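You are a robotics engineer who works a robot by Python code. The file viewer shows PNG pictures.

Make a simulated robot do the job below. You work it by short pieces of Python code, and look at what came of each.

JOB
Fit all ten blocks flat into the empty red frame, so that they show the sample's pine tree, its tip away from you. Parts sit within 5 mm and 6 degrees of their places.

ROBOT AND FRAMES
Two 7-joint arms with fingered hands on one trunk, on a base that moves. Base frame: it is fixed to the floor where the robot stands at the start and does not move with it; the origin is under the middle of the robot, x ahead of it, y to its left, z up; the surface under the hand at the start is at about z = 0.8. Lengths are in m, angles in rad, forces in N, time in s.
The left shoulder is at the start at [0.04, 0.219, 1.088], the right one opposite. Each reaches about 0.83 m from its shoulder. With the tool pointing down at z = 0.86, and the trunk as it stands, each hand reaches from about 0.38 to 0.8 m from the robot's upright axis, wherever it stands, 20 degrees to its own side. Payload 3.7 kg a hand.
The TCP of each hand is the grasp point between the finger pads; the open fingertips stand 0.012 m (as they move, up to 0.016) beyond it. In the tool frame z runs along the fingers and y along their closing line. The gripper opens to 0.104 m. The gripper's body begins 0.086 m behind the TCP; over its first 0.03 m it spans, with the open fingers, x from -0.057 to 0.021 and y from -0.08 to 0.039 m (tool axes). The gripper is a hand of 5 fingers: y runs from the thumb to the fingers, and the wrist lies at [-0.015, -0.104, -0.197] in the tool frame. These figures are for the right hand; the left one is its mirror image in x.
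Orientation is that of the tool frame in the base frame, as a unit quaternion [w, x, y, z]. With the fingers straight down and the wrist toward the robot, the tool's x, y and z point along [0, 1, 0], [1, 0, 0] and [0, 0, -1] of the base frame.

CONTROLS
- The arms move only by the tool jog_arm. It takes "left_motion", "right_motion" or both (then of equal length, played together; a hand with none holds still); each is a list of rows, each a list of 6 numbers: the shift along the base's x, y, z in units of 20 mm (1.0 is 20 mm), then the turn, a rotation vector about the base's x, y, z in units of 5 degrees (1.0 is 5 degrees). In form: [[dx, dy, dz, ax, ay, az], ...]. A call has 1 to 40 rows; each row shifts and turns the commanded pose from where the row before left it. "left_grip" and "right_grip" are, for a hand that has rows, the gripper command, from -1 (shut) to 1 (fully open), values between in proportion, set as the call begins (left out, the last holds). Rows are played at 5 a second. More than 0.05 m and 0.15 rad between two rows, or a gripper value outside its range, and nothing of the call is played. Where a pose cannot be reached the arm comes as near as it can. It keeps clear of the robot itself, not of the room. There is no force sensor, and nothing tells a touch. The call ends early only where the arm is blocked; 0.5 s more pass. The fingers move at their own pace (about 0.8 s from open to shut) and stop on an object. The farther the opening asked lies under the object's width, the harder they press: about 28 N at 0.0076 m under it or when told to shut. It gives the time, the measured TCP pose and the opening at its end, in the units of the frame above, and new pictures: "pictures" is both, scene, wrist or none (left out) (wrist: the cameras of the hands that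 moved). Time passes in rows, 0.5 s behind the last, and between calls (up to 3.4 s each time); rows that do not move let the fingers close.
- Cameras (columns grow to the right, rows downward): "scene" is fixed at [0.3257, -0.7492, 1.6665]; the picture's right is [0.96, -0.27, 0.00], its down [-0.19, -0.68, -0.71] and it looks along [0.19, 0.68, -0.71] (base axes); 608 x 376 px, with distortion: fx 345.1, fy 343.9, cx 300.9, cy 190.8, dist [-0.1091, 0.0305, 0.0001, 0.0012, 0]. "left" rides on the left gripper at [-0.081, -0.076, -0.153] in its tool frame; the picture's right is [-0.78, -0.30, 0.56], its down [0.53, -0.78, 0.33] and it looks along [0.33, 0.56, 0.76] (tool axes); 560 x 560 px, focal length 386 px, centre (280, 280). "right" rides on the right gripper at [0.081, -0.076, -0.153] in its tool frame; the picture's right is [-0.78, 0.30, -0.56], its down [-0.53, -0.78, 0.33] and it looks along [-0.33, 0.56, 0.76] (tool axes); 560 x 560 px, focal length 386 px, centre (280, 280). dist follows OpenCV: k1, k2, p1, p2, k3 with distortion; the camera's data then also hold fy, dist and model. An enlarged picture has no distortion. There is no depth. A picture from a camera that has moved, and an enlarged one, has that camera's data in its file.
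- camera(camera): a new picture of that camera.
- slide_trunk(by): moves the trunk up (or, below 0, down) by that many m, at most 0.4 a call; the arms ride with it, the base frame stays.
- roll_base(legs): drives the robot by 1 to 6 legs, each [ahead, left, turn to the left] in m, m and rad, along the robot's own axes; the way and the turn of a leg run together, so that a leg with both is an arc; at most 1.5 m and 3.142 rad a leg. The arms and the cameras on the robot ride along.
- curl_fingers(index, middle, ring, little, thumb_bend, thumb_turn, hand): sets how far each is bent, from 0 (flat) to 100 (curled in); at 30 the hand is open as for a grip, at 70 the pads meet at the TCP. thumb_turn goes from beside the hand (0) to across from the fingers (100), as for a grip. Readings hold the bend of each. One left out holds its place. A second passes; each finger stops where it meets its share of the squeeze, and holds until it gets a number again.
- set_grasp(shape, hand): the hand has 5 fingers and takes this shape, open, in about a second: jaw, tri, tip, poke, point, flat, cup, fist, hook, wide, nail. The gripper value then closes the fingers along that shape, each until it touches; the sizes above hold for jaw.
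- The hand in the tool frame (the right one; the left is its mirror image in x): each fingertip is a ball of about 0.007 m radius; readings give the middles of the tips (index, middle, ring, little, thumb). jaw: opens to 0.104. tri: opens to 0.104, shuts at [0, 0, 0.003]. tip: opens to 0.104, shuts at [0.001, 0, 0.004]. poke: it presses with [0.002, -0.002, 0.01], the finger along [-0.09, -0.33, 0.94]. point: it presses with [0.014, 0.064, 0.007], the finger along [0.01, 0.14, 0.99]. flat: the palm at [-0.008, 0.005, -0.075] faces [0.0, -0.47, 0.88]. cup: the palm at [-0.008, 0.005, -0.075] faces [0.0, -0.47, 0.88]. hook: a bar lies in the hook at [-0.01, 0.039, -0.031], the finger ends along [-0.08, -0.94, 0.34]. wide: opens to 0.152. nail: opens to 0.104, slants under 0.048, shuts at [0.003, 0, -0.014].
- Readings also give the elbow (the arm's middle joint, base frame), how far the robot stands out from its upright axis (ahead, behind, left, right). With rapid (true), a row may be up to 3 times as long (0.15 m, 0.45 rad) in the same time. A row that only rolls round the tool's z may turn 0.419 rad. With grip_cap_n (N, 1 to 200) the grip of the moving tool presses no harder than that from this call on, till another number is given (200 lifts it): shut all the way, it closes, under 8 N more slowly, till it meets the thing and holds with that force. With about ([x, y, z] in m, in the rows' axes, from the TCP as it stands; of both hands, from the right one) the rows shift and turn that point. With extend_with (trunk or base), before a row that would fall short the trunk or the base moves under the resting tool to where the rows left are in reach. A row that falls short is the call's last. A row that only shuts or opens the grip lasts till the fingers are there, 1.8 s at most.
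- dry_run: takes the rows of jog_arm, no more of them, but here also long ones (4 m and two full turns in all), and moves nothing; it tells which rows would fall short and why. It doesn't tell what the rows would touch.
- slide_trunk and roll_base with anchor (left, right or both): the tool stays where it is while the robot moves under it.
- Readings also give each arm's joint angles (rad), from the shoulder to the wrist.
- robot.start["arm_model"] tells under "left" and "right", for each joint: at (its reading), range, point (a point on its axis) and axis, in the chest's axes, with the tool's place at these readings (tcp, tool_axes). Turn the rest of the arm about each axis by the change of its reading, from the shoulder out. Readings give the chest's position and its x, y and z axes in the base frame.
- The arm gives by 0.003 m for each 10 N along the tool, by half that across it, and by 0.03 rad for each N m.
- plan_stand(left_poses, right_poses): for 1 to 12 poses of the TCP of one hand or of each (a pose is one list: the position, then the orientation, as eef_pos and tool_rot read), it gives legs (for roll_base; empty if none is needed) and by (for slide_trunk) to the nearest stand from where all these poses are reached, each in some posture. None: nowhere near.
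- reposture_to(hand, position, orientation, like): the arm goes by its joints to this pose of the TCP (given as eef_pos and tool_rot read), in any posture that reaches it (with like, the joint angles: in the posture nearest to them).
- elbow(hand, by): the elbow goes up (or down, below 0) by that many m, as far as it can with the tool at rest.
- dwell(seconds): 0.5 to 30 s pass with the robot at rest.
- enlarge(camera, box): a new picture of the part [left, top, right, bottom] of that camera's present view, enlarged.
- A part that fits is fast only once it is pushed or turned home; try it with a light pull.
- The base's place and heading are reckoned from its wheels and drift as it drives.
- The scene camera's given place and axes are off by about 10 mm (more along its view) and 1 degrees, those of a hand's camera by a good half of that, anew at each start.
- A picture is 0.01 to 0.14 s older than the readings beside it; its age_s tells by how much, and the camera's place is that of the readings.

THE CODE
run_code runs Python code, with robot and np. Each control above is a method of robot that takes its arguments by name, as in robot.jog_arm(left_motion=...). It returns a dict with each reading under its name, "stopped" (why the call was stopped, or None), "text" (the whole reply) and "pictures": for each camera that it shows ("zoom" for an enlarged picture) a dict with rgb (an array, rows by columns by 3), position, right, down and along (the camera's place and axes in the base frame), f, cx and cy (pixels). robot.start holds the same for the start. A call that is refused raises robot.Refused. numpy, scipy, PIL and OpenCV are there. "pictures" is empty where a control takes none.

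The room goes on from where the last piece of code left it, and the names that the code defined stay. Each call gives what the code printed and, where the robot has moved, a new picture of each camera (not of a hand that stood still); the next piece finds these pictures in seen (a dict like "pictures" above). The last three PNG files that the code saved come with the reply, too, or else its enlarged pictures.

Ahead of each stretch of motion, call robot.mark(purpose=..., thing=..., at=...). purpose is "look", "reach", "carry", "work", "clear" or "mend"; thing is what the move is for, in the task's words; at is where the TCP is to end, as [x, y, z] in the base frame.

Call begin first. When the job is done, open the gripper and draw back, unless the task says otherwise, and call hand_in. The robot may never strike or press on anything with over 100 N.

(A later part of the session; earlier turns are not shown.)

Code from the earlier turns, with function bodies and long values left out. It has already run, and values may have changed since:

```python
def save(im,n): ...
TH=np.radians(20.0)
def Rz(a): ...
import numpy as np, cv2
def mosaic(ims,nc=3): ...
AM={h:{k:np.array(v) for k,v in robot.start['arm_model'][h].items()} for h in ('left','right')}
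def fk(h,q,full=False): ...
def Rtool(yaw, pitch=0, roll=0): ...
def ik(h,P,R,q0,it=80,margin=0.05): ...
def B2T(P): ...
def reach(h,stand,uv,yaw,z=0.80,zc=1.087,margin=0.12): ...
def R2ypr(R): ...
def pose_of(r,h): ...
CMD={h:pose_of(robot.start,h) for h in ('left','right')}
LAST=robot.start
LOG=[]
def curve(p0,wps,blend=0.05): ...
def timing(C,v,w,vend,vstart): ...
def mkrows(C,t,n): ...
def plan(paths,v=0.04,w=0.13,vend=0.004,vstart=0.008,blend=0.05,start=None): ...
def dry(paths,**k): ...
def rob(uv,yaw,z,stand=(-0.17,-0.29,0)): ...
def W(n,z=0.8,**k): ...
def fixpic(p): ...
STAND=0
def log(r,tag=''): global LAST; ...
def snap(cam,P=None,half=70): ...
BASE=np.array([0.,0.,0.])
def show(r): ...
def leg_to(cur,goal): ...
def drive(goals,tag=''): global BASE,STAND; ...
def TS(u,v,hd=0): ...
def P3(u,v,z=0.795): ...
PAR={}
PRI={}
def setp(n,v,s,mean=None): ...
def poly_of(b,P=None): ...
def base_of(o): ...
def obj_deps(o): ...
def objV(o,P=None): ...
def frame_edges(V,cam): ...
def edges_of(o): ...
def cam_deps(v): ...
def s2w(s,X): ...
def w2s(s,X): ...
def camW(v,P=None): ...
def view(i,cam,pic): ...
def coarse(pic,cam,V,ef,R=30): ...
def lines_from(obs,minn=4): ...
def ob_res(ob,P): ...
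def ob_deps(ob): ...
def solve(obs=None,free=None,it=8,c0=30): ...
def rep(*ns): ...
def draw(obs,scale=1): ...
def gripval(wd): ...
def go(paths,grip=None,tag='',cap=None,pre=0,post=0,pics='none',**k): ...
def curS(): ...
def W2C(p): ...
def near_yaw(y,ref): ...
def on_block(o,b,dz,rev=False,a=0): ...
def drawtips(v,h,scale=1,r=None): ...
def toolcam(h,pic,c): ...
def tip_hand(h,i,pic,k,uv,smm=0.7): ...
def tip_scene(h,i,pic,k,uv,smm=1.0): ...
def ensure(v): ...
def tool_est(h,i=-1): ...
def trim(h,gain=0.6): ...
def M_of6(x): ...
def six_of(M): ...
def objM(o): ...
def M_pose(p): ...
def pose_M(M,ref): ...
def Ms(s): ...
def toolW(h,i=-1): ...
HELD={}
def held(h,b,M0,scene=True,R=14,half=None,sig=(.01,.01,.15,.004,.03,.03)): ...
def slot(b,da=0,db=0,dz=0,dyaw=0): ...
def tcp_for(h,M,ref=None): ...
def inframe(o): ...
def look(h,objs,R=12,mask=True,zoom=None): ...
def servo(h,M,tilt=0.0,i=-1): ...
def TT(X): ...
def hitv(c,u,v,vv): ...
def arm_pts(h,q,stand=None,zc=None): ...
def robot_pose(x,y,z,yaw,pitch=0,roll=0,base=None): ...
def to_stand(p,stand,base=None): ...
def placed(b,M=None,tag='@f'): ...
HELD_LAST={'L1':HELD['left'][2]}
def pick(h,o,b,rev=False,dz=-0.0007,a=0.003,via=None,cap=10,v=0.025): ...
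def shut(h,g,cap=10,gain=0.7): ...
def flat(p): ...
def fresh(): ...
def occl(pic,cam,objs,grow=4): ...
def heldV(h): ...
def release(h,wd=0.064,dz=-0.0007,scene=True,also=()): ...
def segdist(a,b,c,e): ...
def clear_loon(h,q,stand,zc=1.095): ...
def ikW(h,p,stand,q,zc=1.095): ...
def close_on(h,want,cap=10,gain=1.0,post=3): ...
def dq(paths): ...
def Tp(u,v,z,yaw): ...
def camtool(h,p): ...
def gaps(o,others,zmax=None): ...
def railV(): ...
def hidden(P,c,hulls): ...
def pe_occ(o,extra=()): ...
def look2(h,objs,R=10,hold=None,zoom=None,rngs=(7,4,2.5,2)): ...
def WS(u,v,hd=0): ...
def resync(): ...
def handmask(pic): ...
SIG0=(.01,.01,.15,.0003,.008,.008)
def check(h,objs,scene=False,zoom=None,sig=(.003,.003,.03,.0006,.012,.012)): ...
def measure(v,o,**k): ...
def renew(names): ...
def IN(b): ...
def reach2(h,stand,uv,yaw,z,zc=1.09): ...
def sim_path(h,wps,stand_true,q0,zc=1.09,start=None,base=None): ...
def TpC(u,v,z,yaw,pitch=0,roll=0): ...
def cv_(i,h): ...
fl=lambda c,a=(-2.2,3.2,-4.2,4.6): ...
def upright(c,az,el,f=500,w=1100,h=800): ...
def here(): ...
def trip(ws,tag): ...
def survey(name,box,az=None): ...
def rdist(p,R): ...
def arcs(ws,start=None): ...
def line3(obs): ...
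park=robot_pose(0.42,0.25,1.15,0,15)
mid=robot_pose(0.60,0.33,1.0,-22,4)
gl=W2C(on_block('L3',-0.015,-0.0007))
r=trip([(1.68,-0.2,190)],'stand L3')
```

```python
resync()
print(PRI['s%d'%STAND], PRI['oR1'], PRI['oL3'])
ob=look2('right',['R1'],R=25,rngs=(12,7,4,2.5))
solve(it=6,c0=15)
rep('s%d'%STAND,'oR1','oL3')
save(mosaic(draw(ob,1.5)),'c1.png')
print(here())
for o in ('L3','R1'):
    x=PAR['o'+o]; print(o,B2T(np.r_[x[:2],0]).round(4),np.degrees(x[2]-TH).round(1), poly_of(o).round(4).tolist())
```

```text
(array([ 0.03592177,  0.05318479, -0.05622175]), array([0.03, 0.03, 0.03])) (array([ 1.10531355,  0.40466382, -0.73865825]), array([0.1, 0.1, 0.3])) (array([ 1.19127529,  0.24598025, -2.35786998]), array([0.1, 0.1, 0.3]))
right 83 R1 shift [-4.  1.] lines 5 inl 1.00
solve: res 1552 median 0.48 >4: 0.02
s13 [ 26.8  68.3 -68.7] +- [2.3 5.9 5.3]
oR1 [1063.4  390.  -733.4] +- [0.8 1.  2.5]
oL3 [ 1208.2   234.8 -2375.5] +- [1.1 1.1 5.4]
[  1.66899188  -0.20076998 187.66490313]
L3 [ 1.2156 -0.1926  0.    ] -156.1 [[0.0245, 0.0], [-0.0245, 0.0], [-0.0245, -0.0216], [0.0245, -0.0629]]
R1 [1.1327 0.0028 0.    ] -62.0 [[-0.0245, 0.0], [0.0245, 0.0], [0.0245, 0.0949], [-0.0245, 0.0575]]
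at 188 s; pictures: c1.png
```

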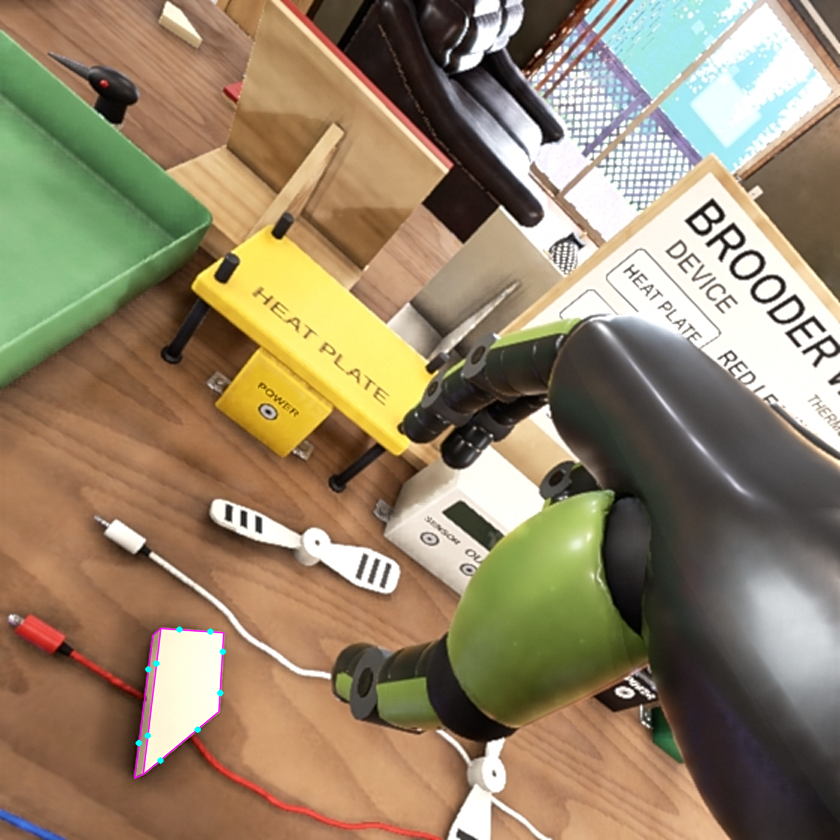

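```python
gl=W2C(on_block('L3',-0.015,-0.0007,a=0.003)); gl[3]=near_yaw(gl[3],CMD['right'][3])
pre=gl.copy(); pre[2]+=0.075
gr=W2C(on_block('R1',0.038,-0.0007,a=0.003)); gr[3]=near_yaw(gr[3],gl[3])
pr=gr.copy(); pr[2]+=0.06
print(np.degrees([gl[3]-BASE[2],gr[3]-BASE[2]]))
print(dq({'right':[pre,gl,pre,pr,gr]}))
q=np.array(LAST['right_joint angles'])
C=curve(CMD['right'],[pre,gl,pre,pr,gr,pr])[::12]
for p in C:
    q,e,pts=ikW('right',p,BASE,q,1.087)
    print(p[:3].round(3),round(np.degrees(p[3]-BASE[2])),q.round(2),round(e,4),pts[3].round(2))
print(AM['right']['range'])
```

```text
[ 16.22884074 110.31160178]
every row is in reach right 
[1.098 0.413 1.151] 0 [ 2.26  1.14 -1.46  2.15  1.44 -1.55  1.01] 0.0 [ 0.16 -0.5   0.1 ]
[1.112 0.373 1.085] 4 [ 2.14  1.08 -1.54  2.24  1.36 -1.44  1.12] 0.0001 [ 0.18 -0.49  0.09]
[1.127 0.332 1.018] 8 [ 2.    0.97 -1.62  2.26  1.24 -1.35  1.2 ] 0.0001 [ 0.22 -0.47  0.08]
[1.141 0.291 0.952] 13 [ 1.87  0.84 -1.7   2.22  1.12 -1.26  1.27] 0.0001 [ 0.26 -0.44  0.07]
[1.15  0.267 0.91 ] 15 [ 1.78  0.75 -1.75  2.16  1.04 -1.21  1.29] 0.0 [ 0.28 -0.42  0.05]
[1.153 0.257 0.877] 16 [ 1.72  0.7  -1.79  2.13  0.97 -1.18  1.31] 0.0 [ 0.29 -0.41  0.03]
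[1.154 0.255 0.856] 16 [ 1.67  0.69 -1.81  2.12  0.91 -1.16  1.33] 0.0 [ 0.3  -0.41  0.02]
[1.154 0.255 0.856] 16 [ 1.67  0.69 -1.81  2.12  0.91 -1.16  1.33] 0.0 [ 0.3  -0.41  0.02]
[1.154 0.255 0.856] 16 [ 1.67  0.69 -1.81  2.12  0.91 -1.16  1.33] 0.0 [ 0.3  -0.41  0.02]
[1.154 0.255 0.854] 16 [ 1.67  0.69 -1.82  2.11  0.9  -1.15  1.33] 0.0 [ 0.3  -0.41  0.02]
[1.154 0.255 0.838] 16 [ 1.63  0.69 -1.83  2.11  0.85 -1.14  1.35] 0.0 [ 0.3  -0.41  0.01]
[1.154 0.255 0.847] 16 [ 1.66  0.69 -1.82  2.11  0.88 -1.15  1.34] 0.0002 [ 0.3  -0.41  0.02]
[1.154 0.255 0.856] 16 [ 1.67  0.69 -1.81  2.12  0.91 -1.16  1.33] 0.0002 [ 0.3  -0.41  0.02]
[1.154 0.255 0.856] 16 [ 1.67  0.69 -1.81  2.12  0.91 -1.16  1.33] 0.0002 [ 0.3  -0.41  0.02]
[1.154 0.255 0.856] 16 [ 1.67  0.69 -1.81  2.12  0.91 -1.16  1.33] 0.0002 [ 0.3  -0.41  0.02]
[1.154 0.256 0.868] 17 [ 1.7   0.7  -1.8   2.12  0.95 -1.16  1.31] 0.0 [ 0.29 -0.41  0.03]
[1.15  0.261 0.887] 20 [ 1.74  0.74 -1.78  2.12  1.02 -1.13  1.21] 0.0 [ 0.28 -0.42  0.04]
[1.142 0.272 0.892] 26 [ 1.76  0.81 -1.79  2.12  1.1  -1.04  1.03] 0.0 [ 0.27 -0.43  0.04]
[1.114 0.312 0.888] 49 [ 1.77  0.99 -1.82  2.    1.52 -0.81  0.2 ] 0.0 [ 0.23 -0.47  0.03]
[1.085 0.353 0.885] 72 [ 1.68  1.05 -1.74  1.79  1.99 -0.95 -0.66] 0.0 [ 0.21 -0.48  0.02]
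[1.057 0.393 0.881] 95 [ 1.62  1.01 -1.67  1.52  2.21 -1.28 -1.26] 0.0 [ 0.22 -0.48  0.01]
[1.043 0.412 0.876] 106 [ 1.6   0.97 -1.66  1.39  2.24 -1.44 -1.5 ] 0.0001 [ 0.23 -0.47  0.  ]
[1.039 0.419 0.863] 110 [ 1.57  0.95 -1.66  1.34  2.24 -1.47 -1.59] 0.0 [ 0.24 -0.47 -0.  ]
[1.038 0.42  0.849] 110 [ 1.55  0.95 -1.67  1.33  2.24 -1.46 -1.62] 0.0 [ 0.24 -0.47 -0.01]
[1.038 0.42  0.849] 110 [ 1.55  0.95 -1.67  1.33  2.24 -1.46 -1.62] 0.0 [ 0.24 -0.47 -0.01]
[1.038 0.42  0.849] 110 [ 1.55  0.95 -1.67  1.33  2.24 -1.46 -1.62] 0.0 [ 0.24 -0.47 -0.01]
[1.038 0.42  0.847] 110 [ 1.54  0.95 -1.67  1.33  2.24 -1.46 -1.63] 0.0 [ 0.24 -0.46 -0.01]
[1.038 0.42  0.834] 110 [ 1.52  0.94 -1.68  1.32  2.23 -1.44 -1.65] 0.0 [ 0.24 -0.46 -0.01]
[1.038 0.42  0.841] 110 [ 1.53  0.95 -1.67  1.32  2.23 -1.45 -1.63] 0.0001 [ 0.24 -0.46 -0.01]
[1.038 0.42  0.855] 110 [ 1.56  0.95 -1.67  1.33  2.24 -1.47 -1.62] 0.0 [ 0.24 -0.47 -0.  ]
[1.038 0.42  0.864] 110 [ 1.57  0.95 -1.66  1.33  2.24 -1.49 -1.6 ] 0.0001 [ 0.24 -0.47 -0.  ]
[1.038 0.42  0.873] 110 [ 1.59  0.95 -1.66  1.34  2.25 -1.5  -1.59] 0.0001 [ 0.24 -0.47  0.  ]
[[-1.15192  2.96706]
 [-0.40143  2.56563]
 [-2.56563  2.56563]
 [ 0.03491  2.51327]
 [-2.86234  2.86234]
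 [-2.00713  2.00713]
 [-3.00197  3.00197]]
at 188 s; pictures: scene
```

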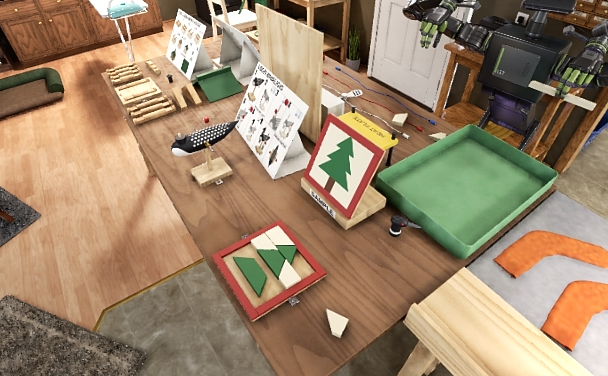

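```python
robot.mark(purpose='reach',thing='cream block of the third row, left',at=[float(x) for x in gl[:3]])
pre=gl.copy(); pre[2]+=0.07
r=go({'right':[pre]},grip={'right':0.064},tag='pre L3')
ob=look2('right',['L3'],R=25,rngs=(12,7,4,2.5))
solve(it=6,c0=15)
rep('s%d'%STAND,'oR1','oL3')
save(mosaic(draw(ob,1.6)),'c1.png')
print(here())
```

```text
pre L3 12 rows
t 191.8 stopped None base [1.5848, 0.4237, -2.59] chest z 1.0875
  left [ 1.3574 -0.0098  1.1504] [-148.6   14.8   -0. ] err mm [-1.2 -1.2  0.6] deg [-0.02 -0.04  0.06] w 0.0418 elbow [1.7364, -0.073, 1.2093] q [2.52, 1.14, -1.77, 2.15, 1.5, -1.43, 1.02]
  right [1.1531 0.2579 0.8875] [-1.323e+02  1.000e-01  1.000e-01] err mm [-0.9  2.8 -1.1] deg [-0.14  0.07  0.15] w 0.0645 elbow [1.122, 0.6237, 1.1266] q [1.73, 0.72, -1.76, 2.13, 1.0, -1.19, 1.28]
right 84 L3 shift [ 2. -5.] lines 5 inl 1.00
solve: res 1562 median 0.48 >4: 0.02
s13 [ 29.4  64.1 -63.9] +- [1.7 4.8 4.3]
oR1 [1063.4  390.  -733.5] +- [0.8 1.  2.5]
oL3 [ 1207.8   234.5 -2377.6] +- [1.1 1.1 4.7]
[  1.67118726  -0.19766751 187.94473477]
at 192 s; pictures: scene, right, c1.png
```

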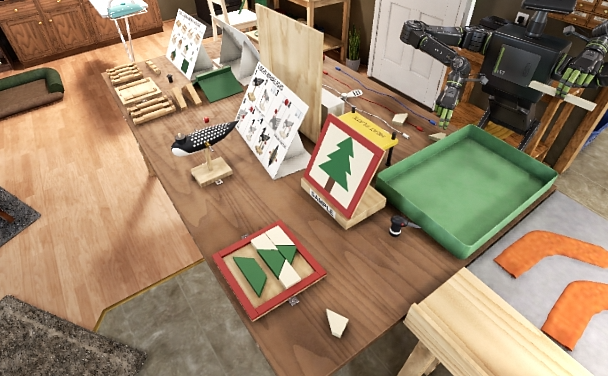

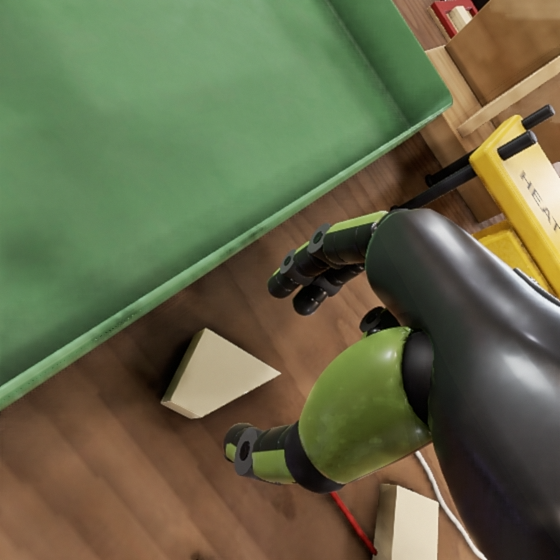

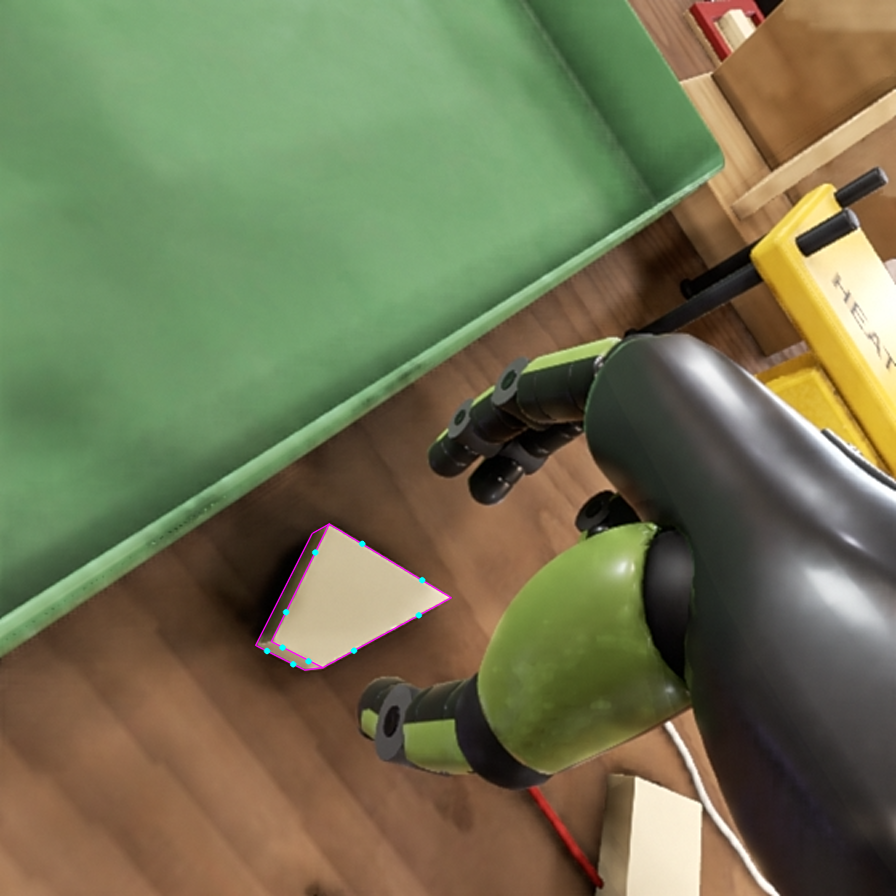

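```python
c1=camW(view(83,'right',LOG[83]['pics']['right'][0])); c2=camW(view(84,'right',LOG[84]['pics']['right'][0]))
def ray_(c,u,v):
    r_=c['along']+(u-c['cx'])/c['f']*c['right']+(v-c['cy'])/c['f']*c['down']; return r_/np.linalg.norm(r_)
def tri_(obs):
    A=np.zeros((3,3));b=np.zeros(3)
    for c,u,v in obs:
        r_=ray_(c,u,v); M=np.eye(3)-np.outer(r_,r_); A+=M; b+=M@c['position']
    return np.linalg.solve(A,b)
def onz(c,u,v,z):
    r_=ray_(c,u,v); return c['position']+r_*(z-c['position'][2])/r_[2]
P=tri_([(c1,141,147),(c2,453,102)]); print('corner',B2T(P).round(4),P[2], 'cam',B2T(c2['position']).round(3))
for z in (0.85,0.865,0.88):
    print(z,[B2T(onz(c2,u,v,z))[:2].round(4).tolist() for u,v in [(0,411),(130,325),(250,247),(350,180),(440,116)]])
g=on_block('L3',-0.015,-0.0007,a=0.003)
Rg=Rtool(g[3],0,0)
for nm,t in [('index tip',[0.009+0.007,0.04,0.004]),('span',[0.024,0.05,-0.03]),('span',[0.024,0.074,-0.045]),('span2',[0.024,0.055,-0.06])]:
    p=g[:3]+Rg@t; print(nm,B2T(p).round(4),p[2].round(3))
print(LAST['right_fingertips'])
z=robot.enlarge(camera='right',box=[240,160,440,360])['pictures']['zoom']['rgb']; save(z,'c1.png')
```

```text
corner [ 0.7752 -0.2334  0.    ] 0.8708424919490595 cam [ 1.307 -0.22   0.   ]
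0.85 [[1.3, -0.2291], [1.2402, -0.2287], [1.15, -0.2273], [1.0164, -0.2268], [0.774, -0.2296]]
0.865 [[1.3006, -0.2284], [1.2454, -0.228], [1.1623, -0.2268], [1.0391, -0.2262], [0.8156, -0.2288]]
0.88 [[1.3011, -0.2277], [1.2506, -0.2273], [1.1746, -0.2262], [1.0618, -0.2257], [0.8573, -0.2281]]
index tip [ 1.1762 -0.211   0.    ] 0.815
span [ 1.1703 -0.2224  0.    ] 0.849
span [ 1.1483 -0.2321  0.    ] 0.864
span2 [ 1.1657 -0.2244  0.    ] 0.879
[[0.0093, 0.0393, 0.004], [-0.0087, 0.0386, 0.0037], [-0.0252, -0.0072, -0.0543], [-0.0353, -0.0082, -0.0626], [0.0002, -0.04, 0.0026]]
at 192 s; pictures: c1.png
```

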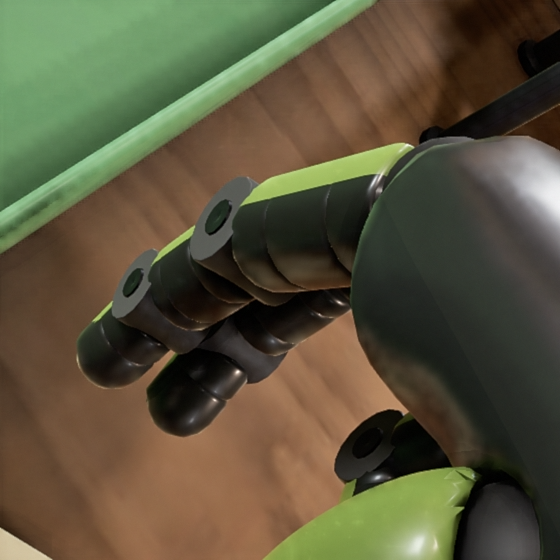

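```python
Tn=toolW('right'); g=on_block('L3',-0.015,-0.0007,a=0.003); print('now',B2T(Tn[:3,3]).round(4),'goal',B2T(g[:3]).round(4))
want=pick('right','L3',-0.015,v=0.02)
ob=look2('right',['L3'],R=12); solve(it=5,c0=10)
want=W2C(on_block('L3',-0.015,-0.0007,a=0.002))
now=pose_M(np.linalg.inv(Ms(curS()))@toolW('right'),CMD['right'][3]); want[3]=near_yaw(want[3],now[3])
print('tool minus wanted (a,b,z) mm',(Rz(-now[3])@(now-want)[:3]*1000).round(1),np.degrees(now[3:]-want[3:]).round(2))
save(mosaic(draw(ob,1.6)),'c1.png')
```

```text
now [ 1.2091 -0.1762  0.    ] goal [ 1.2064 -0.1803  0.    ]
trim right [-1.1  2.6 -1. ] [-0.11  0.04  0.15]
down L3 5 rows
t 193.1 stopped None base [1.5848, 0.4237, -2.59] chest z 1.0877
  left [ 1.3574 -0.0099  1.1503] [-148.6   14.8   -0. ] err mm [-1.2 -1.3  0.5] deg [-0.02 -0.04  0.06] w 0.0418 elbow [1.7364, -0.073, 1.2093] q [2.52, 1.14, -1.77, 2.15, 1.5, -1.43, 1.02]
  right [1.1519 0.2521 0.8175] [-1.323e+02  1.000e-01  1.000e-01] err mm [-0.2 -1.  -1.1] deg [0.26 0.07 0.15] w 0.0645 elbow [1.1182, 0.6121, 1.0891] q [1.58, 0.68, -1.84, 2.08, 0.8, -1.12, 1.36]
off grasp pose mm [-0.1 -0.5 -0.2]
right 85 L3 shift [1. 0.] lines 6 inl 0.99
solve: res 1574 median 0.48 >4: 0.02
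tool minus wanted (a,b,z) mm [1.  0.1 0.2] [ 0.24 -0.    0.22]
at 193 s; pictures: scene, right, c1.png
```

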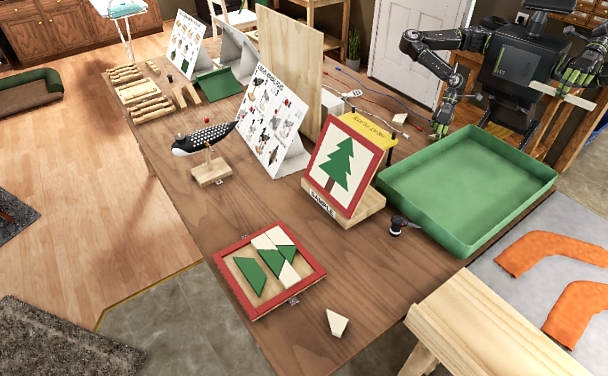

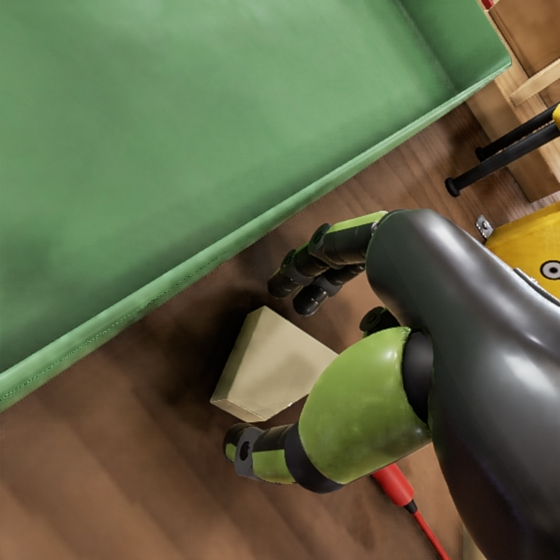

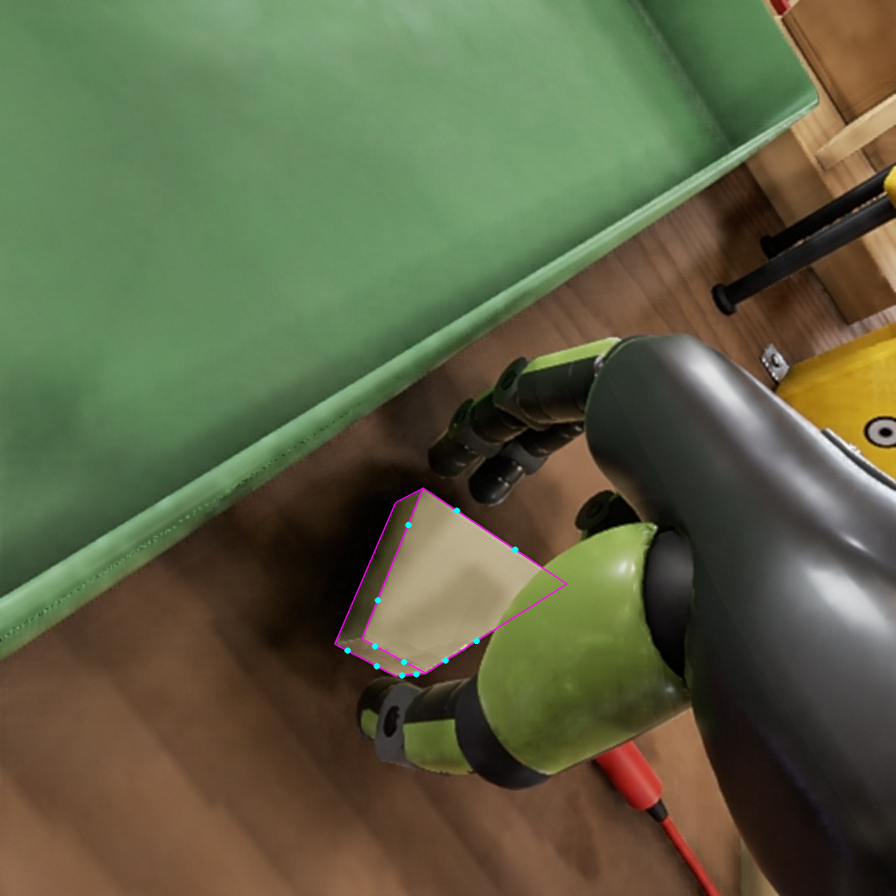

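```python
r=close_on('right',want,cap=9)
snap('right')
ob=held('right','L3',objM('L3'),scene=False,sig=SIG0)
save(mosaic(draw(ob,1.3)),'c1.png')
```

```text
tool minus wanted (a,b,z) mm [1.  0.1 0.2] [ 0.24 -0.    0.22]
close 1 rows
t 194.4 stopped None base [1.5848, 0.4237, -2.59] chest z 1.0877
  left [ 1.3574 -0.0099  1.1503] [-148.6   14.8   -0. ] err mm [-1.2 -1.3  0.5] deg [-0.02 -0.04  0.06] w 0.0418 elbow [1.7364, -0.073, 1.2093] q [2.52, 1.14, -1.77, 2.15, 1.5, -1.43, 1.02]
  right [1.1522 0.2531 0.8188] [-132.7   -0.2    0.2] err mm [-0.5 -0.8  0.4] deg [ 0.1  -0.19  0.17] w 0.0458 elbow [1.1193, 0.6115, 1.0868] q [1.58, 0.68, -1.84, 2.09, 0.8, -1.13, 1.37]
[[0.0083, 0.0284, 0.0041], [-0.0087, 0.0283, 0.0042], [-0.0252, -0.0072, -0.0543], [-0.0353, -0.0082, -0.0626], [-0.0008, -0.033, 0.0031]] [53.0, 53.0, 95.0, 96.0, 52.0, 100.0]
right 86 L3@h86 shift [-4. -1.] lines 5 inl 0.98
solve: res 10 median 0.21 >4: 0.00
solve: res 10 median 0.21 >4: 0.00
in hand L3 a,b,z mm [ -2.5  15.4 -17. ] yaw,rx,ry [ 0.39  0.04 -0.06] sd [0.2 0.1 3.8 0.3 5.7 7. ]
at 194 s; pictures: scene, right, c1.png
```

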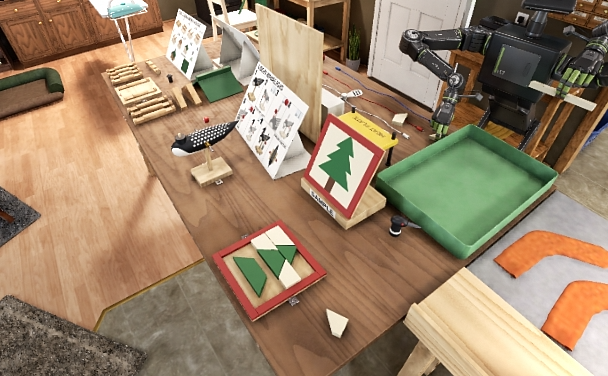

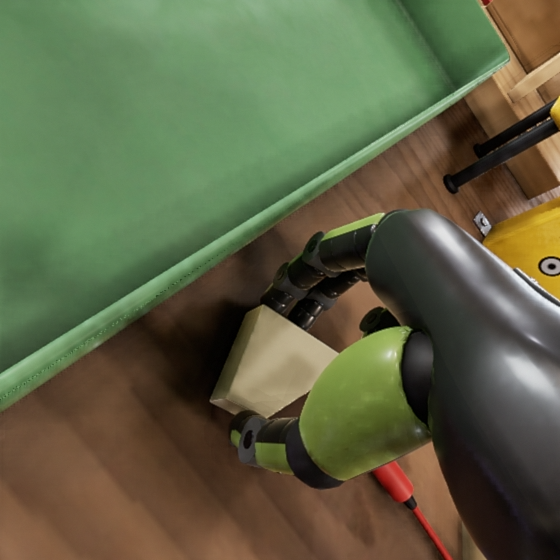

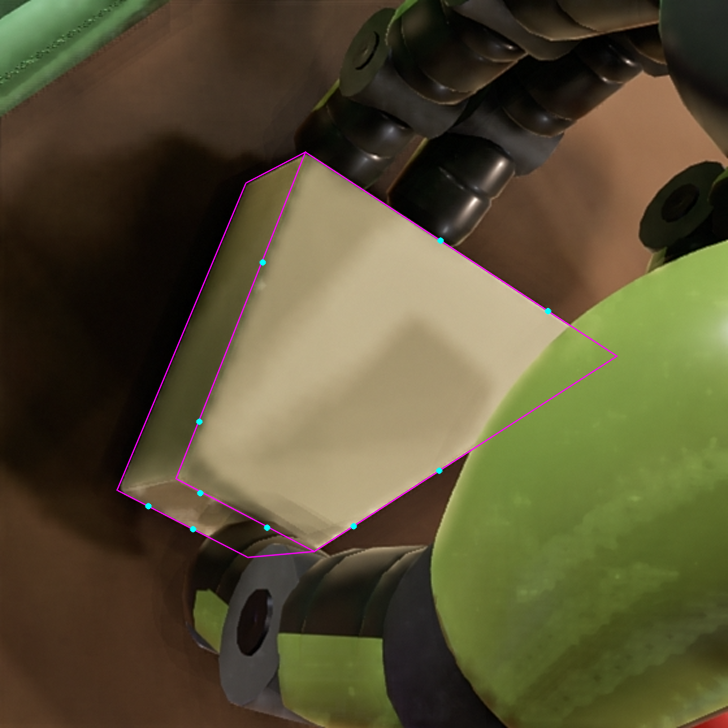

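```python
def onR1(dz,b=0.053,da=0):
    Tm=np.eye(4); Tm[:3,3]=[da,b,PAR['ht'][1]+dz]; return objM('R1')@Tm
t=tcp_for('right',onR1(0.010),ref=CMD['right'][3]+1.6); t[4:]=0
up=CMD['right'].copy(); up[2]+=0.055; up[:2]+=0.08*(t-up)[:2]
ab=t.copy(); ab[2]+=0.022
print(t,np.degrees(t[3]-BASE[2])); print(dq({'right':[up,ab,t]}))
robot.mark(purpose='carry',thing='cream block of the third row, onto the first-row block for the trip',at=[float(x) for x in t[:3]])
r=go({'right':[up,ab,t]},tag='L3 over R1',v=0.03,w=0.13,blend=0.03)
ob=look2('right',['R1'],hold='right',R=12); solve(it=5,c0=10)
ob+=held('right','L3',toolW('right')@HELD['right'][1],scene=False,sig=(.003,.003,.05,.001,.02,.02),R=6)
print(six_of(np.linalg.inv(onR1(0))@objM(HELD['right'][2]))*1000)
save(mosaic(draw(ob,1.3)),'c1.png')
```

```text
[1.03637871 0.41906991 0.84631446 5.60700543 0.         0.        ] 109.65381555665559
every row is in reach right 
L3 over R1 18 rows
t 199.0 stopped None base [1.5848, 0.4237, -2.59] chest z 1.088
  left [ 1.3573 -0.0079  1.1503] [-148.6   14.8   -0. ] err mm [-1.3  0.7  0.5] deg [-0.02 -0.04  0.06] w 0.0416 elbow [1.7368, -0.0702, 1.2046] q [2.52, 1.14, -1.77, 2.16, 1.5, -1.42, 1.02]
  right [1.0361 0.4178 0.8458] [-38.7   0.   -0.3] err mm [-0.3 -1.3 -0.5] deg [ 0.08  0.   -0.26] w 0.0439 elbow [1.1375, 0.6933, 1.0768] q [1.51, 0.95, -1.63, 1.32, 2.21, -1.46, -1.61]
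right 87 R1 shift [-1.  1.] lines 5 inl 0.87
solve: res 1594 median 0.48 >4: 0.02
right 87 L3@h87 shift [ 5. -5.] lines 7 inl 0.85
solve: res 14 median 0.51 >4: 0.00
solve: res 14 median 0.51 >4: 0.00
in hand L3 a,b,z mm [ -1.1  14.8 -17.5] yaw,rx,ry [-0.14  0.74  0.02] sd [0.1 0.2 3.4 0.3 6.1 9.2]
[  2.76151771  -0.51748196 -10.11072437   9.42220427   9.47551863
  -1.98164551]
at 199 s; pictures: scene, right, c1.png
```

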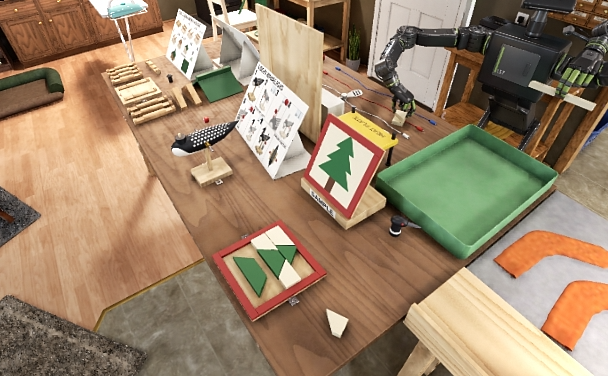

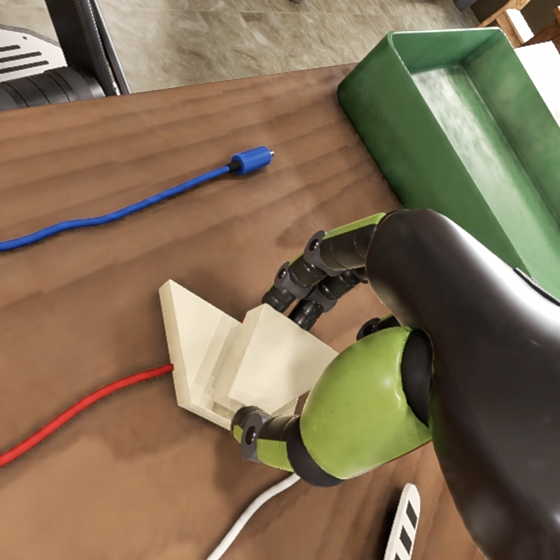

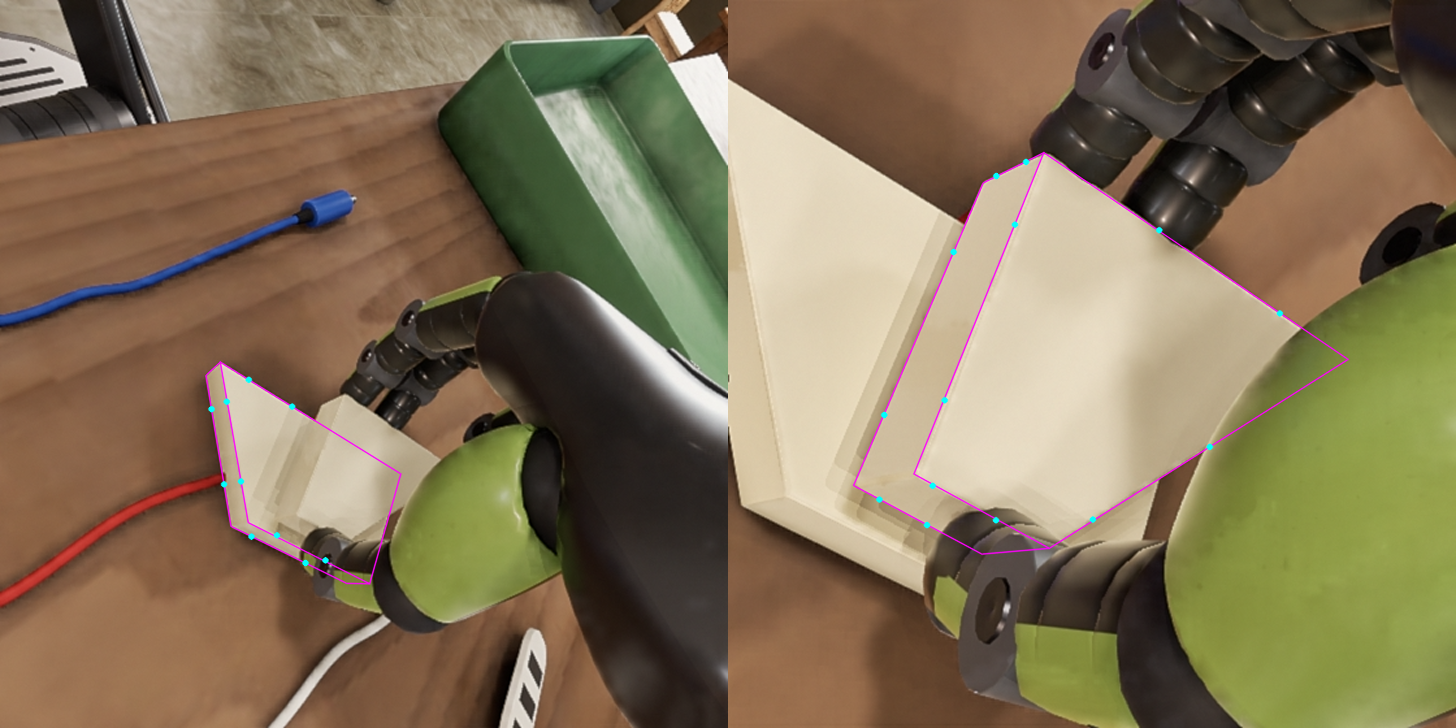

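```python
c=servo('right',onR1(0.0003)); print((c-CMD['right'])*1000)
m=c.copy(); m[2]+=0.004
r=go({'right':[m,c]},tag='L3 onto R1',v=0.006,blend=0.003)
ob=look2('right',['R1'],hold='right',R=6); solve(it=5,c0=10)
ob+=held('right','L3',toolW('right')@HELD['right'][1],scene=False,sig=(.003,.003,.05,.001,.02,.02),R=6)
print(six_of(np.linalg.inv(onR1(0))@objM(HELD['right'][2]))*1000)
save(mosaic(draw(ob,1.3)),'c1.png')
```

```text
[-1.73069952  2.02345943 -8.92222232 10.11072437 -0.          0.        ]
L3 onto R1 2 rows
t 199.8 stopped None base [1.5848, 0.4237, -2.59] chest z 1.088
  left [ 1.3573 -0.0079  1.1503] [-148.6   14.8   -0. ] err mm [-1.3  0.7  0.5] deg [-0.02 -0.04  0.06] w 0.0416 elbow [1.7389, -0.0701, 1.2072] q [2.52, 1.14, -1.77, 2.16, 1.5, -1.42, 1.02]
  right [1.0352 0.4208 0.8378] [-38.2  -0.1  -0.2] err mm [ 0.6 -0.3  0.4] deg [ 0.01 -0.1  -0.21] w 0.0439 elbow [1.135, 0.6923, 1.0706] q [1.49, 0.94, -1.63, 1.31, 2.21, -1.46, -1.64]
right 88 R1 shift [3. 2.] lines 4 inl 0.90
solve: res 1616 median 0.48 >4: 0.02
right 88 L3@h88 shift [ 0. -1.] lines 7 inl 0.82
solve: res 14 median 0.46 >4: 0.00
solve: res 14 median 0.46 >4: 0.00
in hand L3 a,b,z mm [ -1.   14.6 -18.1] yaw,rx,ry [ 0.43  0.67 -0.57] sd [0.1 0.2 3.5 0.3 5.5 8.7]
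[  0.7845626    0.35107462   9.00208108  -0.83793686   9.84751327
 -11.31844551]
at 200 s; pictures: scene, right, c1.png
```

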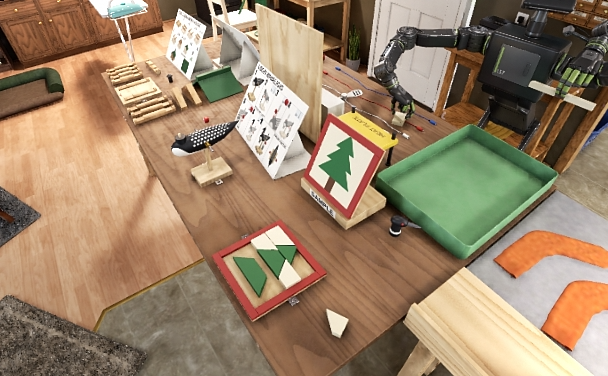

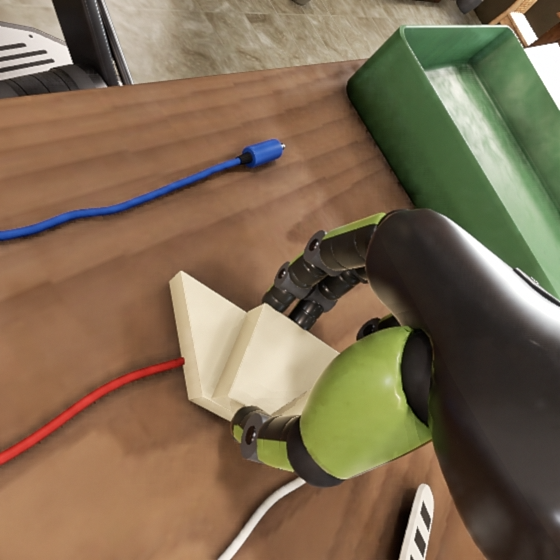

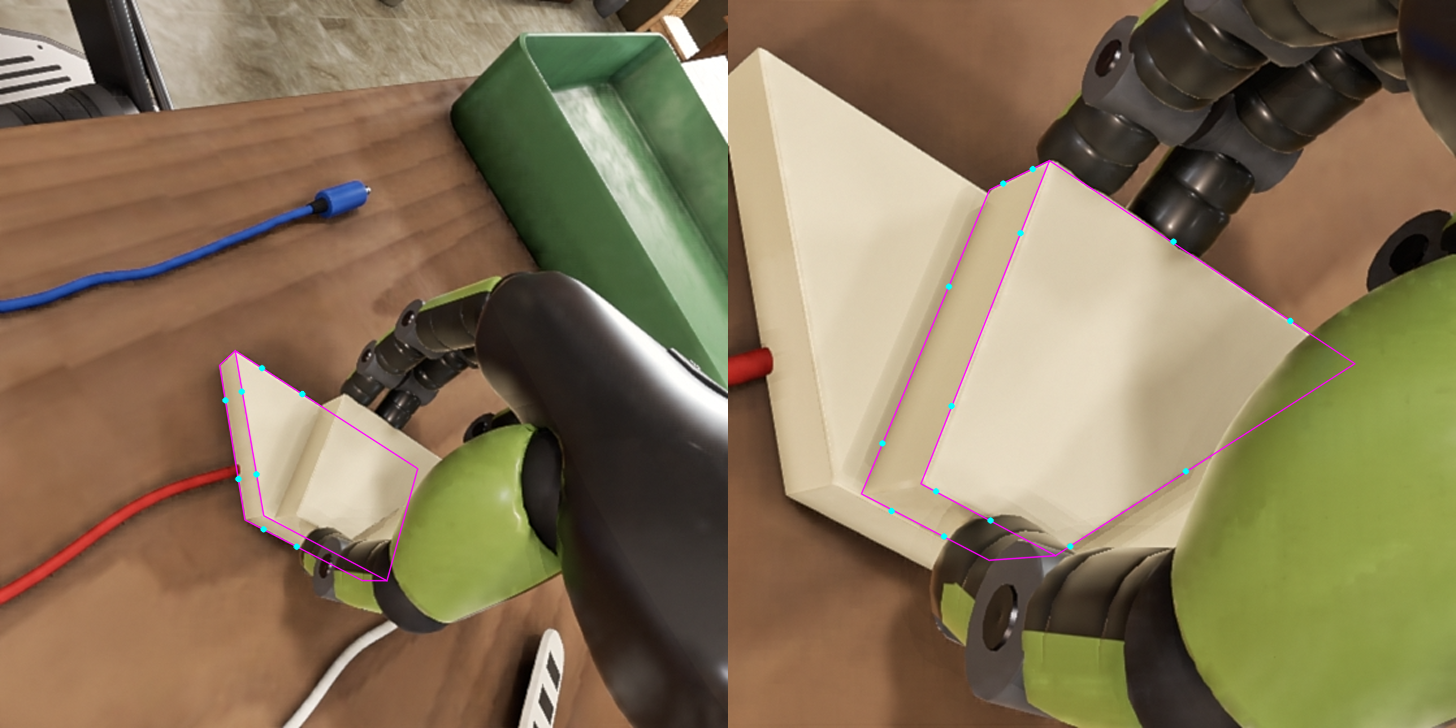

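```python
HELD_LAST['L3']=HELD['right'][2]; L3onR1=np.linalg.inv(objM('R1'))@objM(HELD['right'][2]); HELD.pop('right')
g=W2C(on_block('R1',0.0375,-0.0012,a=0.002)); g[3]=near_yaw(g[3],CMD['right'][3])
print((g-CMD['right'])*1000)
robot.mark(purpose='reach',thing='cream block of the first row, right',at=[float(x) for x in g[:3]])
r=go({'right':[g]},grip={'right':0.063},pre=2,v=0.008,tag='down R1')
snap('right')
def stackobj(name,M): setp('o'+name,six_of(M),(.003,.003,.05,.0003,.005,.005)); return name
pic=handmask(snap('right')); v_=view(-1,'right',pic)
o3=stackobj('L3@h%d'%(len(LOG)-1),onR1(0))
m0=pic['mask'].copy(); pic['mask']=m0|occl(pic,camW(v_),[objV(o3)]); ob=[measure(v_,'R1',R=6)]; pic['mask']=m0
solve(it=5,c0=10)
want=W2C(on_block('R1',0.0375,-0.0012,a=0.002))
now=pose_M(np.linalg.inv(Ms(curS()))@toolW('right'),CMD['right'][3]); want[3]=near_yaw(want[3],now[3])
print('tool minus wanted (a,b,z) mm',(Rz(-now[3])@(now-want)[:3]*1000).round(1),np.degrees(now[3:]-want[3:]).round(2))
z=robot.enlarge(camera='right',box=[150,230,390,470])['pictures']['zoom']['rgb']
save(mosaic(draw(ob,1.3)+[z]),'c1.png')
```

```text
[  0.61250339  -2.22813034 -19.2991251   -0.48083857   0.
   0.        ]
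down R1 3 rows
t 201.8 stopped None base [1.5848, 0.4237, -2.59] chest z 1.0867
  left [ 1.3573 -0.0079  1.1504] [-148.6   14.8   -0. ] err mm [-1.3  0.7  0.6] deg [-0.02 -0.04  0.06] w 0.0416 elbow [1.7358, -0.0709, 1.2107] q [2.52, 1.14, -1.77, 2.16, 1.5, -1.43, 1.02]
  right [1.0361 0.4173 0.818 ] [-38.2  -0.1  -0.2] err mm [ 0.8 -1.6 -0.1] deg [ 0.04 -0.1  -0.21] w 0.0631 elbow [1.1361, 0.6887, 1.0693] q [1.48, 0.93, -1.67, 1.29, 2.22, -1.42, -1.67]
right 89 R1 shift [0. 1.] lines 5 inl 0.98
solve: res 1640 median 0.47 >4: 0.02
tool minus wanted (a,b,z) mm [ 1.1 -0.1  0.1] [ 0.03  0.23 -0.16]
at 202 s; pictures: scene, right, c1.png
```

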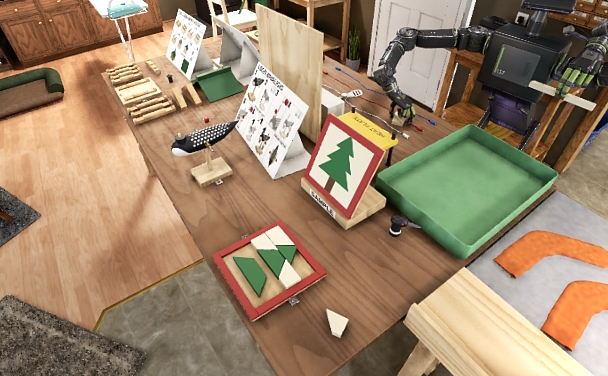

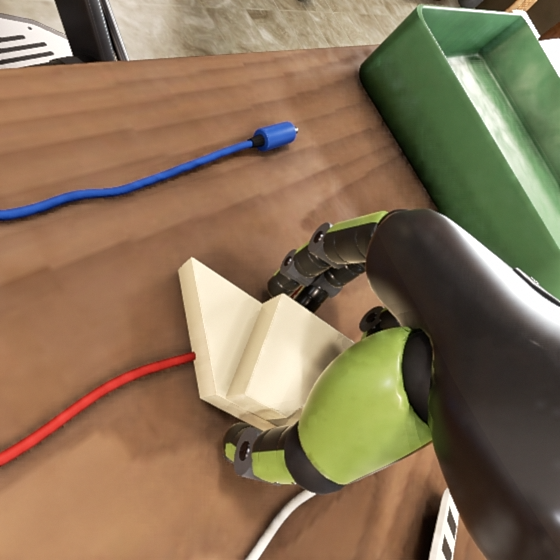

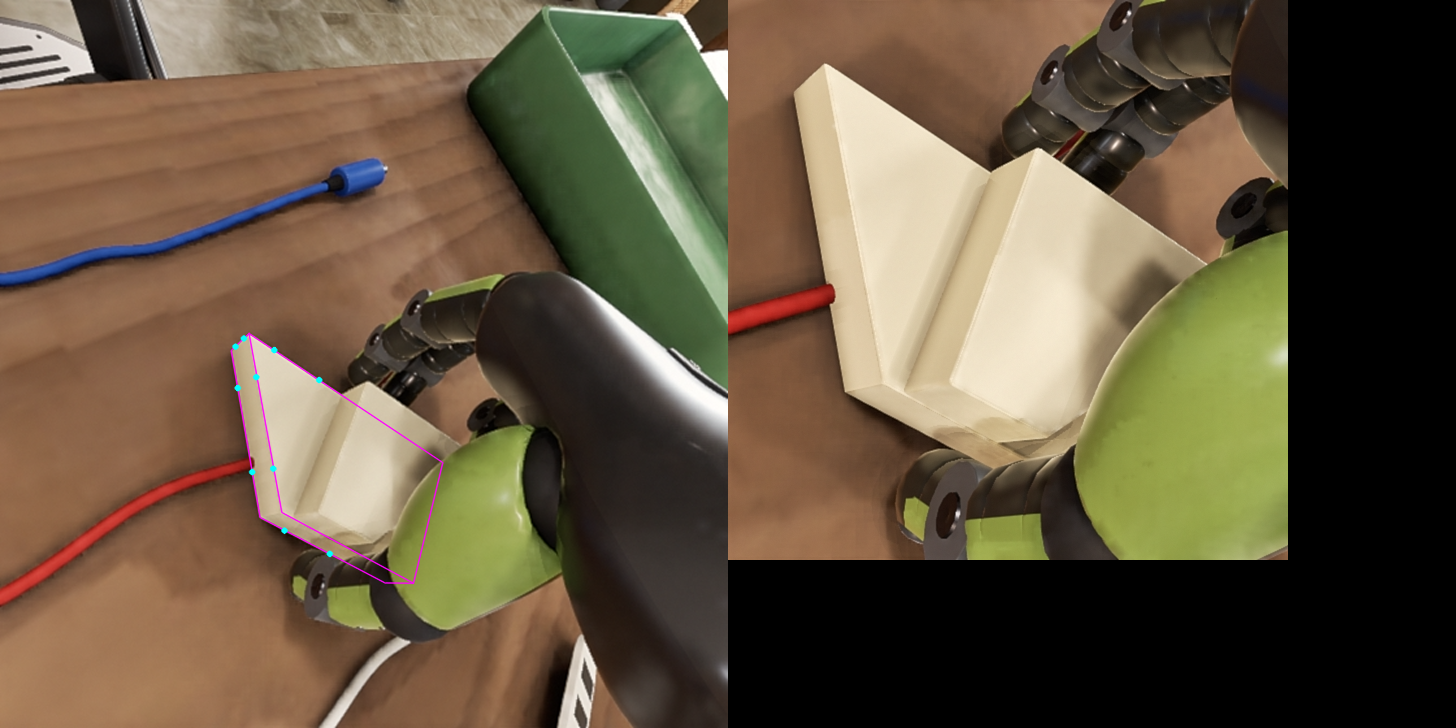

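```python
r=close_on('right',want,cap=12)
snap('right')
def held_stack(M0,sig=SIG0,R=10,scene=False):
    h='right'; i=len(LOG)-1; o='R1@h%d'%i; o3='L3@h%d'%i
    setp('o'+o,six_of(M0),sig); setp('o'+o3,six_of(M0@L3onR1),(.005,.005,.1,.0005,.01,.01))
    c=w2s(curS(),objV(o).mean(0)); pic=handmask(snap(h,c,135)); v_=view(i,h,pic); m0=pic['mask'].copy()
    pic['mask']=m0|occl(pic,camW(v_),[objV(o3)],6); ob=[measure(v_,o,R=R,rngs=(10,6,3,2.5))]
    pic['mask']=m0; ob.append(measure(v_,o3,R=R,rngs=(6,4,3,2.5)))
    solve(ob,free=lambda n:n in('o'+o,'o'+o3),it=6)
    HELD[h]=('R1',np.linalg.inv(toolW(h))@objM(o),o)
    x=six_of(M_pose(np.zeros(6))@HELD[h][1]); print('in hand R1 a,b,z mm',(x[[0,1,3]]*1000).round(1),'yaw,rx,ry',np.degrees(x[[2,4,5]]).round(2),'sd',(solve.sd['o'+o]*1000).round(1))
    x=six_of(np.linalg.inv(objM(o))@objM(o3)); print('L3 on R1',(x[[0,1,3]]*1000).round(1),np.degrees(x[[2,4,5]]).round(2))
    return ob
ob=held_stack(objM('R1'))
save(mosaic(draw(ob,1.3)),'c1.png')
```

```text
tool minus wanted (a,b,z) mm [ 1.1 -0.1  0.1] [ 0.03  0.23 -0.16]
close 1 rows
t 203.1 stopped None base [1.5848, 0.4237, -2.59] chest z 1.0867
  left [ 1.3573 -0.0079  1.1503] [-1.486e+02  1.470e+01  1.000e-01] err mm [-1.3  0.7  0.5] deg [-0.04 -0.1   0.17] w 0.0416 elbow [1.7358, -0.0709, 1.2107] q [2.52, 1.14, -1.77, 2.16, 1.5, -1.43, 1.02]
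  right [1.0344 0.4184 0.818 ] [-38.2  -0.1  -0.2] err mm [-0.1 -1.2  0. ] deg [ 0.07 -0.1  -0.21] w 0.045 elbow [1.1361, 0.6887, 1.0693] q [1.48, 0.93, -1.67, 1.29, 2.22, -1.42, -1.67]
[[0.0075, 0.0286, 0.0032], [-0.0088, 0.0292, 0.0043], [-0.0252, -0.0066, -0.0578], [-0.0357, -0.0083, -0.0639], [-0.0003, -0.031, 0.0024]] [53.0, 54.0, 96.0, 98.0, 52.0, 100.0]
right 90 R1@h90 shift [ 6. -7.] lines 6 inl 0.98
right 90 L3@h90 shift [ 4. -6.] lines 7 inl 0.94
solve: res 26 median 0.30 >4: 0.00
in hand R1 a,b,z mm [ -1.1 -37.6 -15.9] yaw,rx,ry [-0.5   0.07  0.12] sd [0.1 0.2 3.8 0.3 4.4 6.7]
L3 on R1 [ 0.1 53.5 16.6] [ 0.7  -0.71 -0.7 ]
at 203 s; pictures: scene, right, c1.png
```

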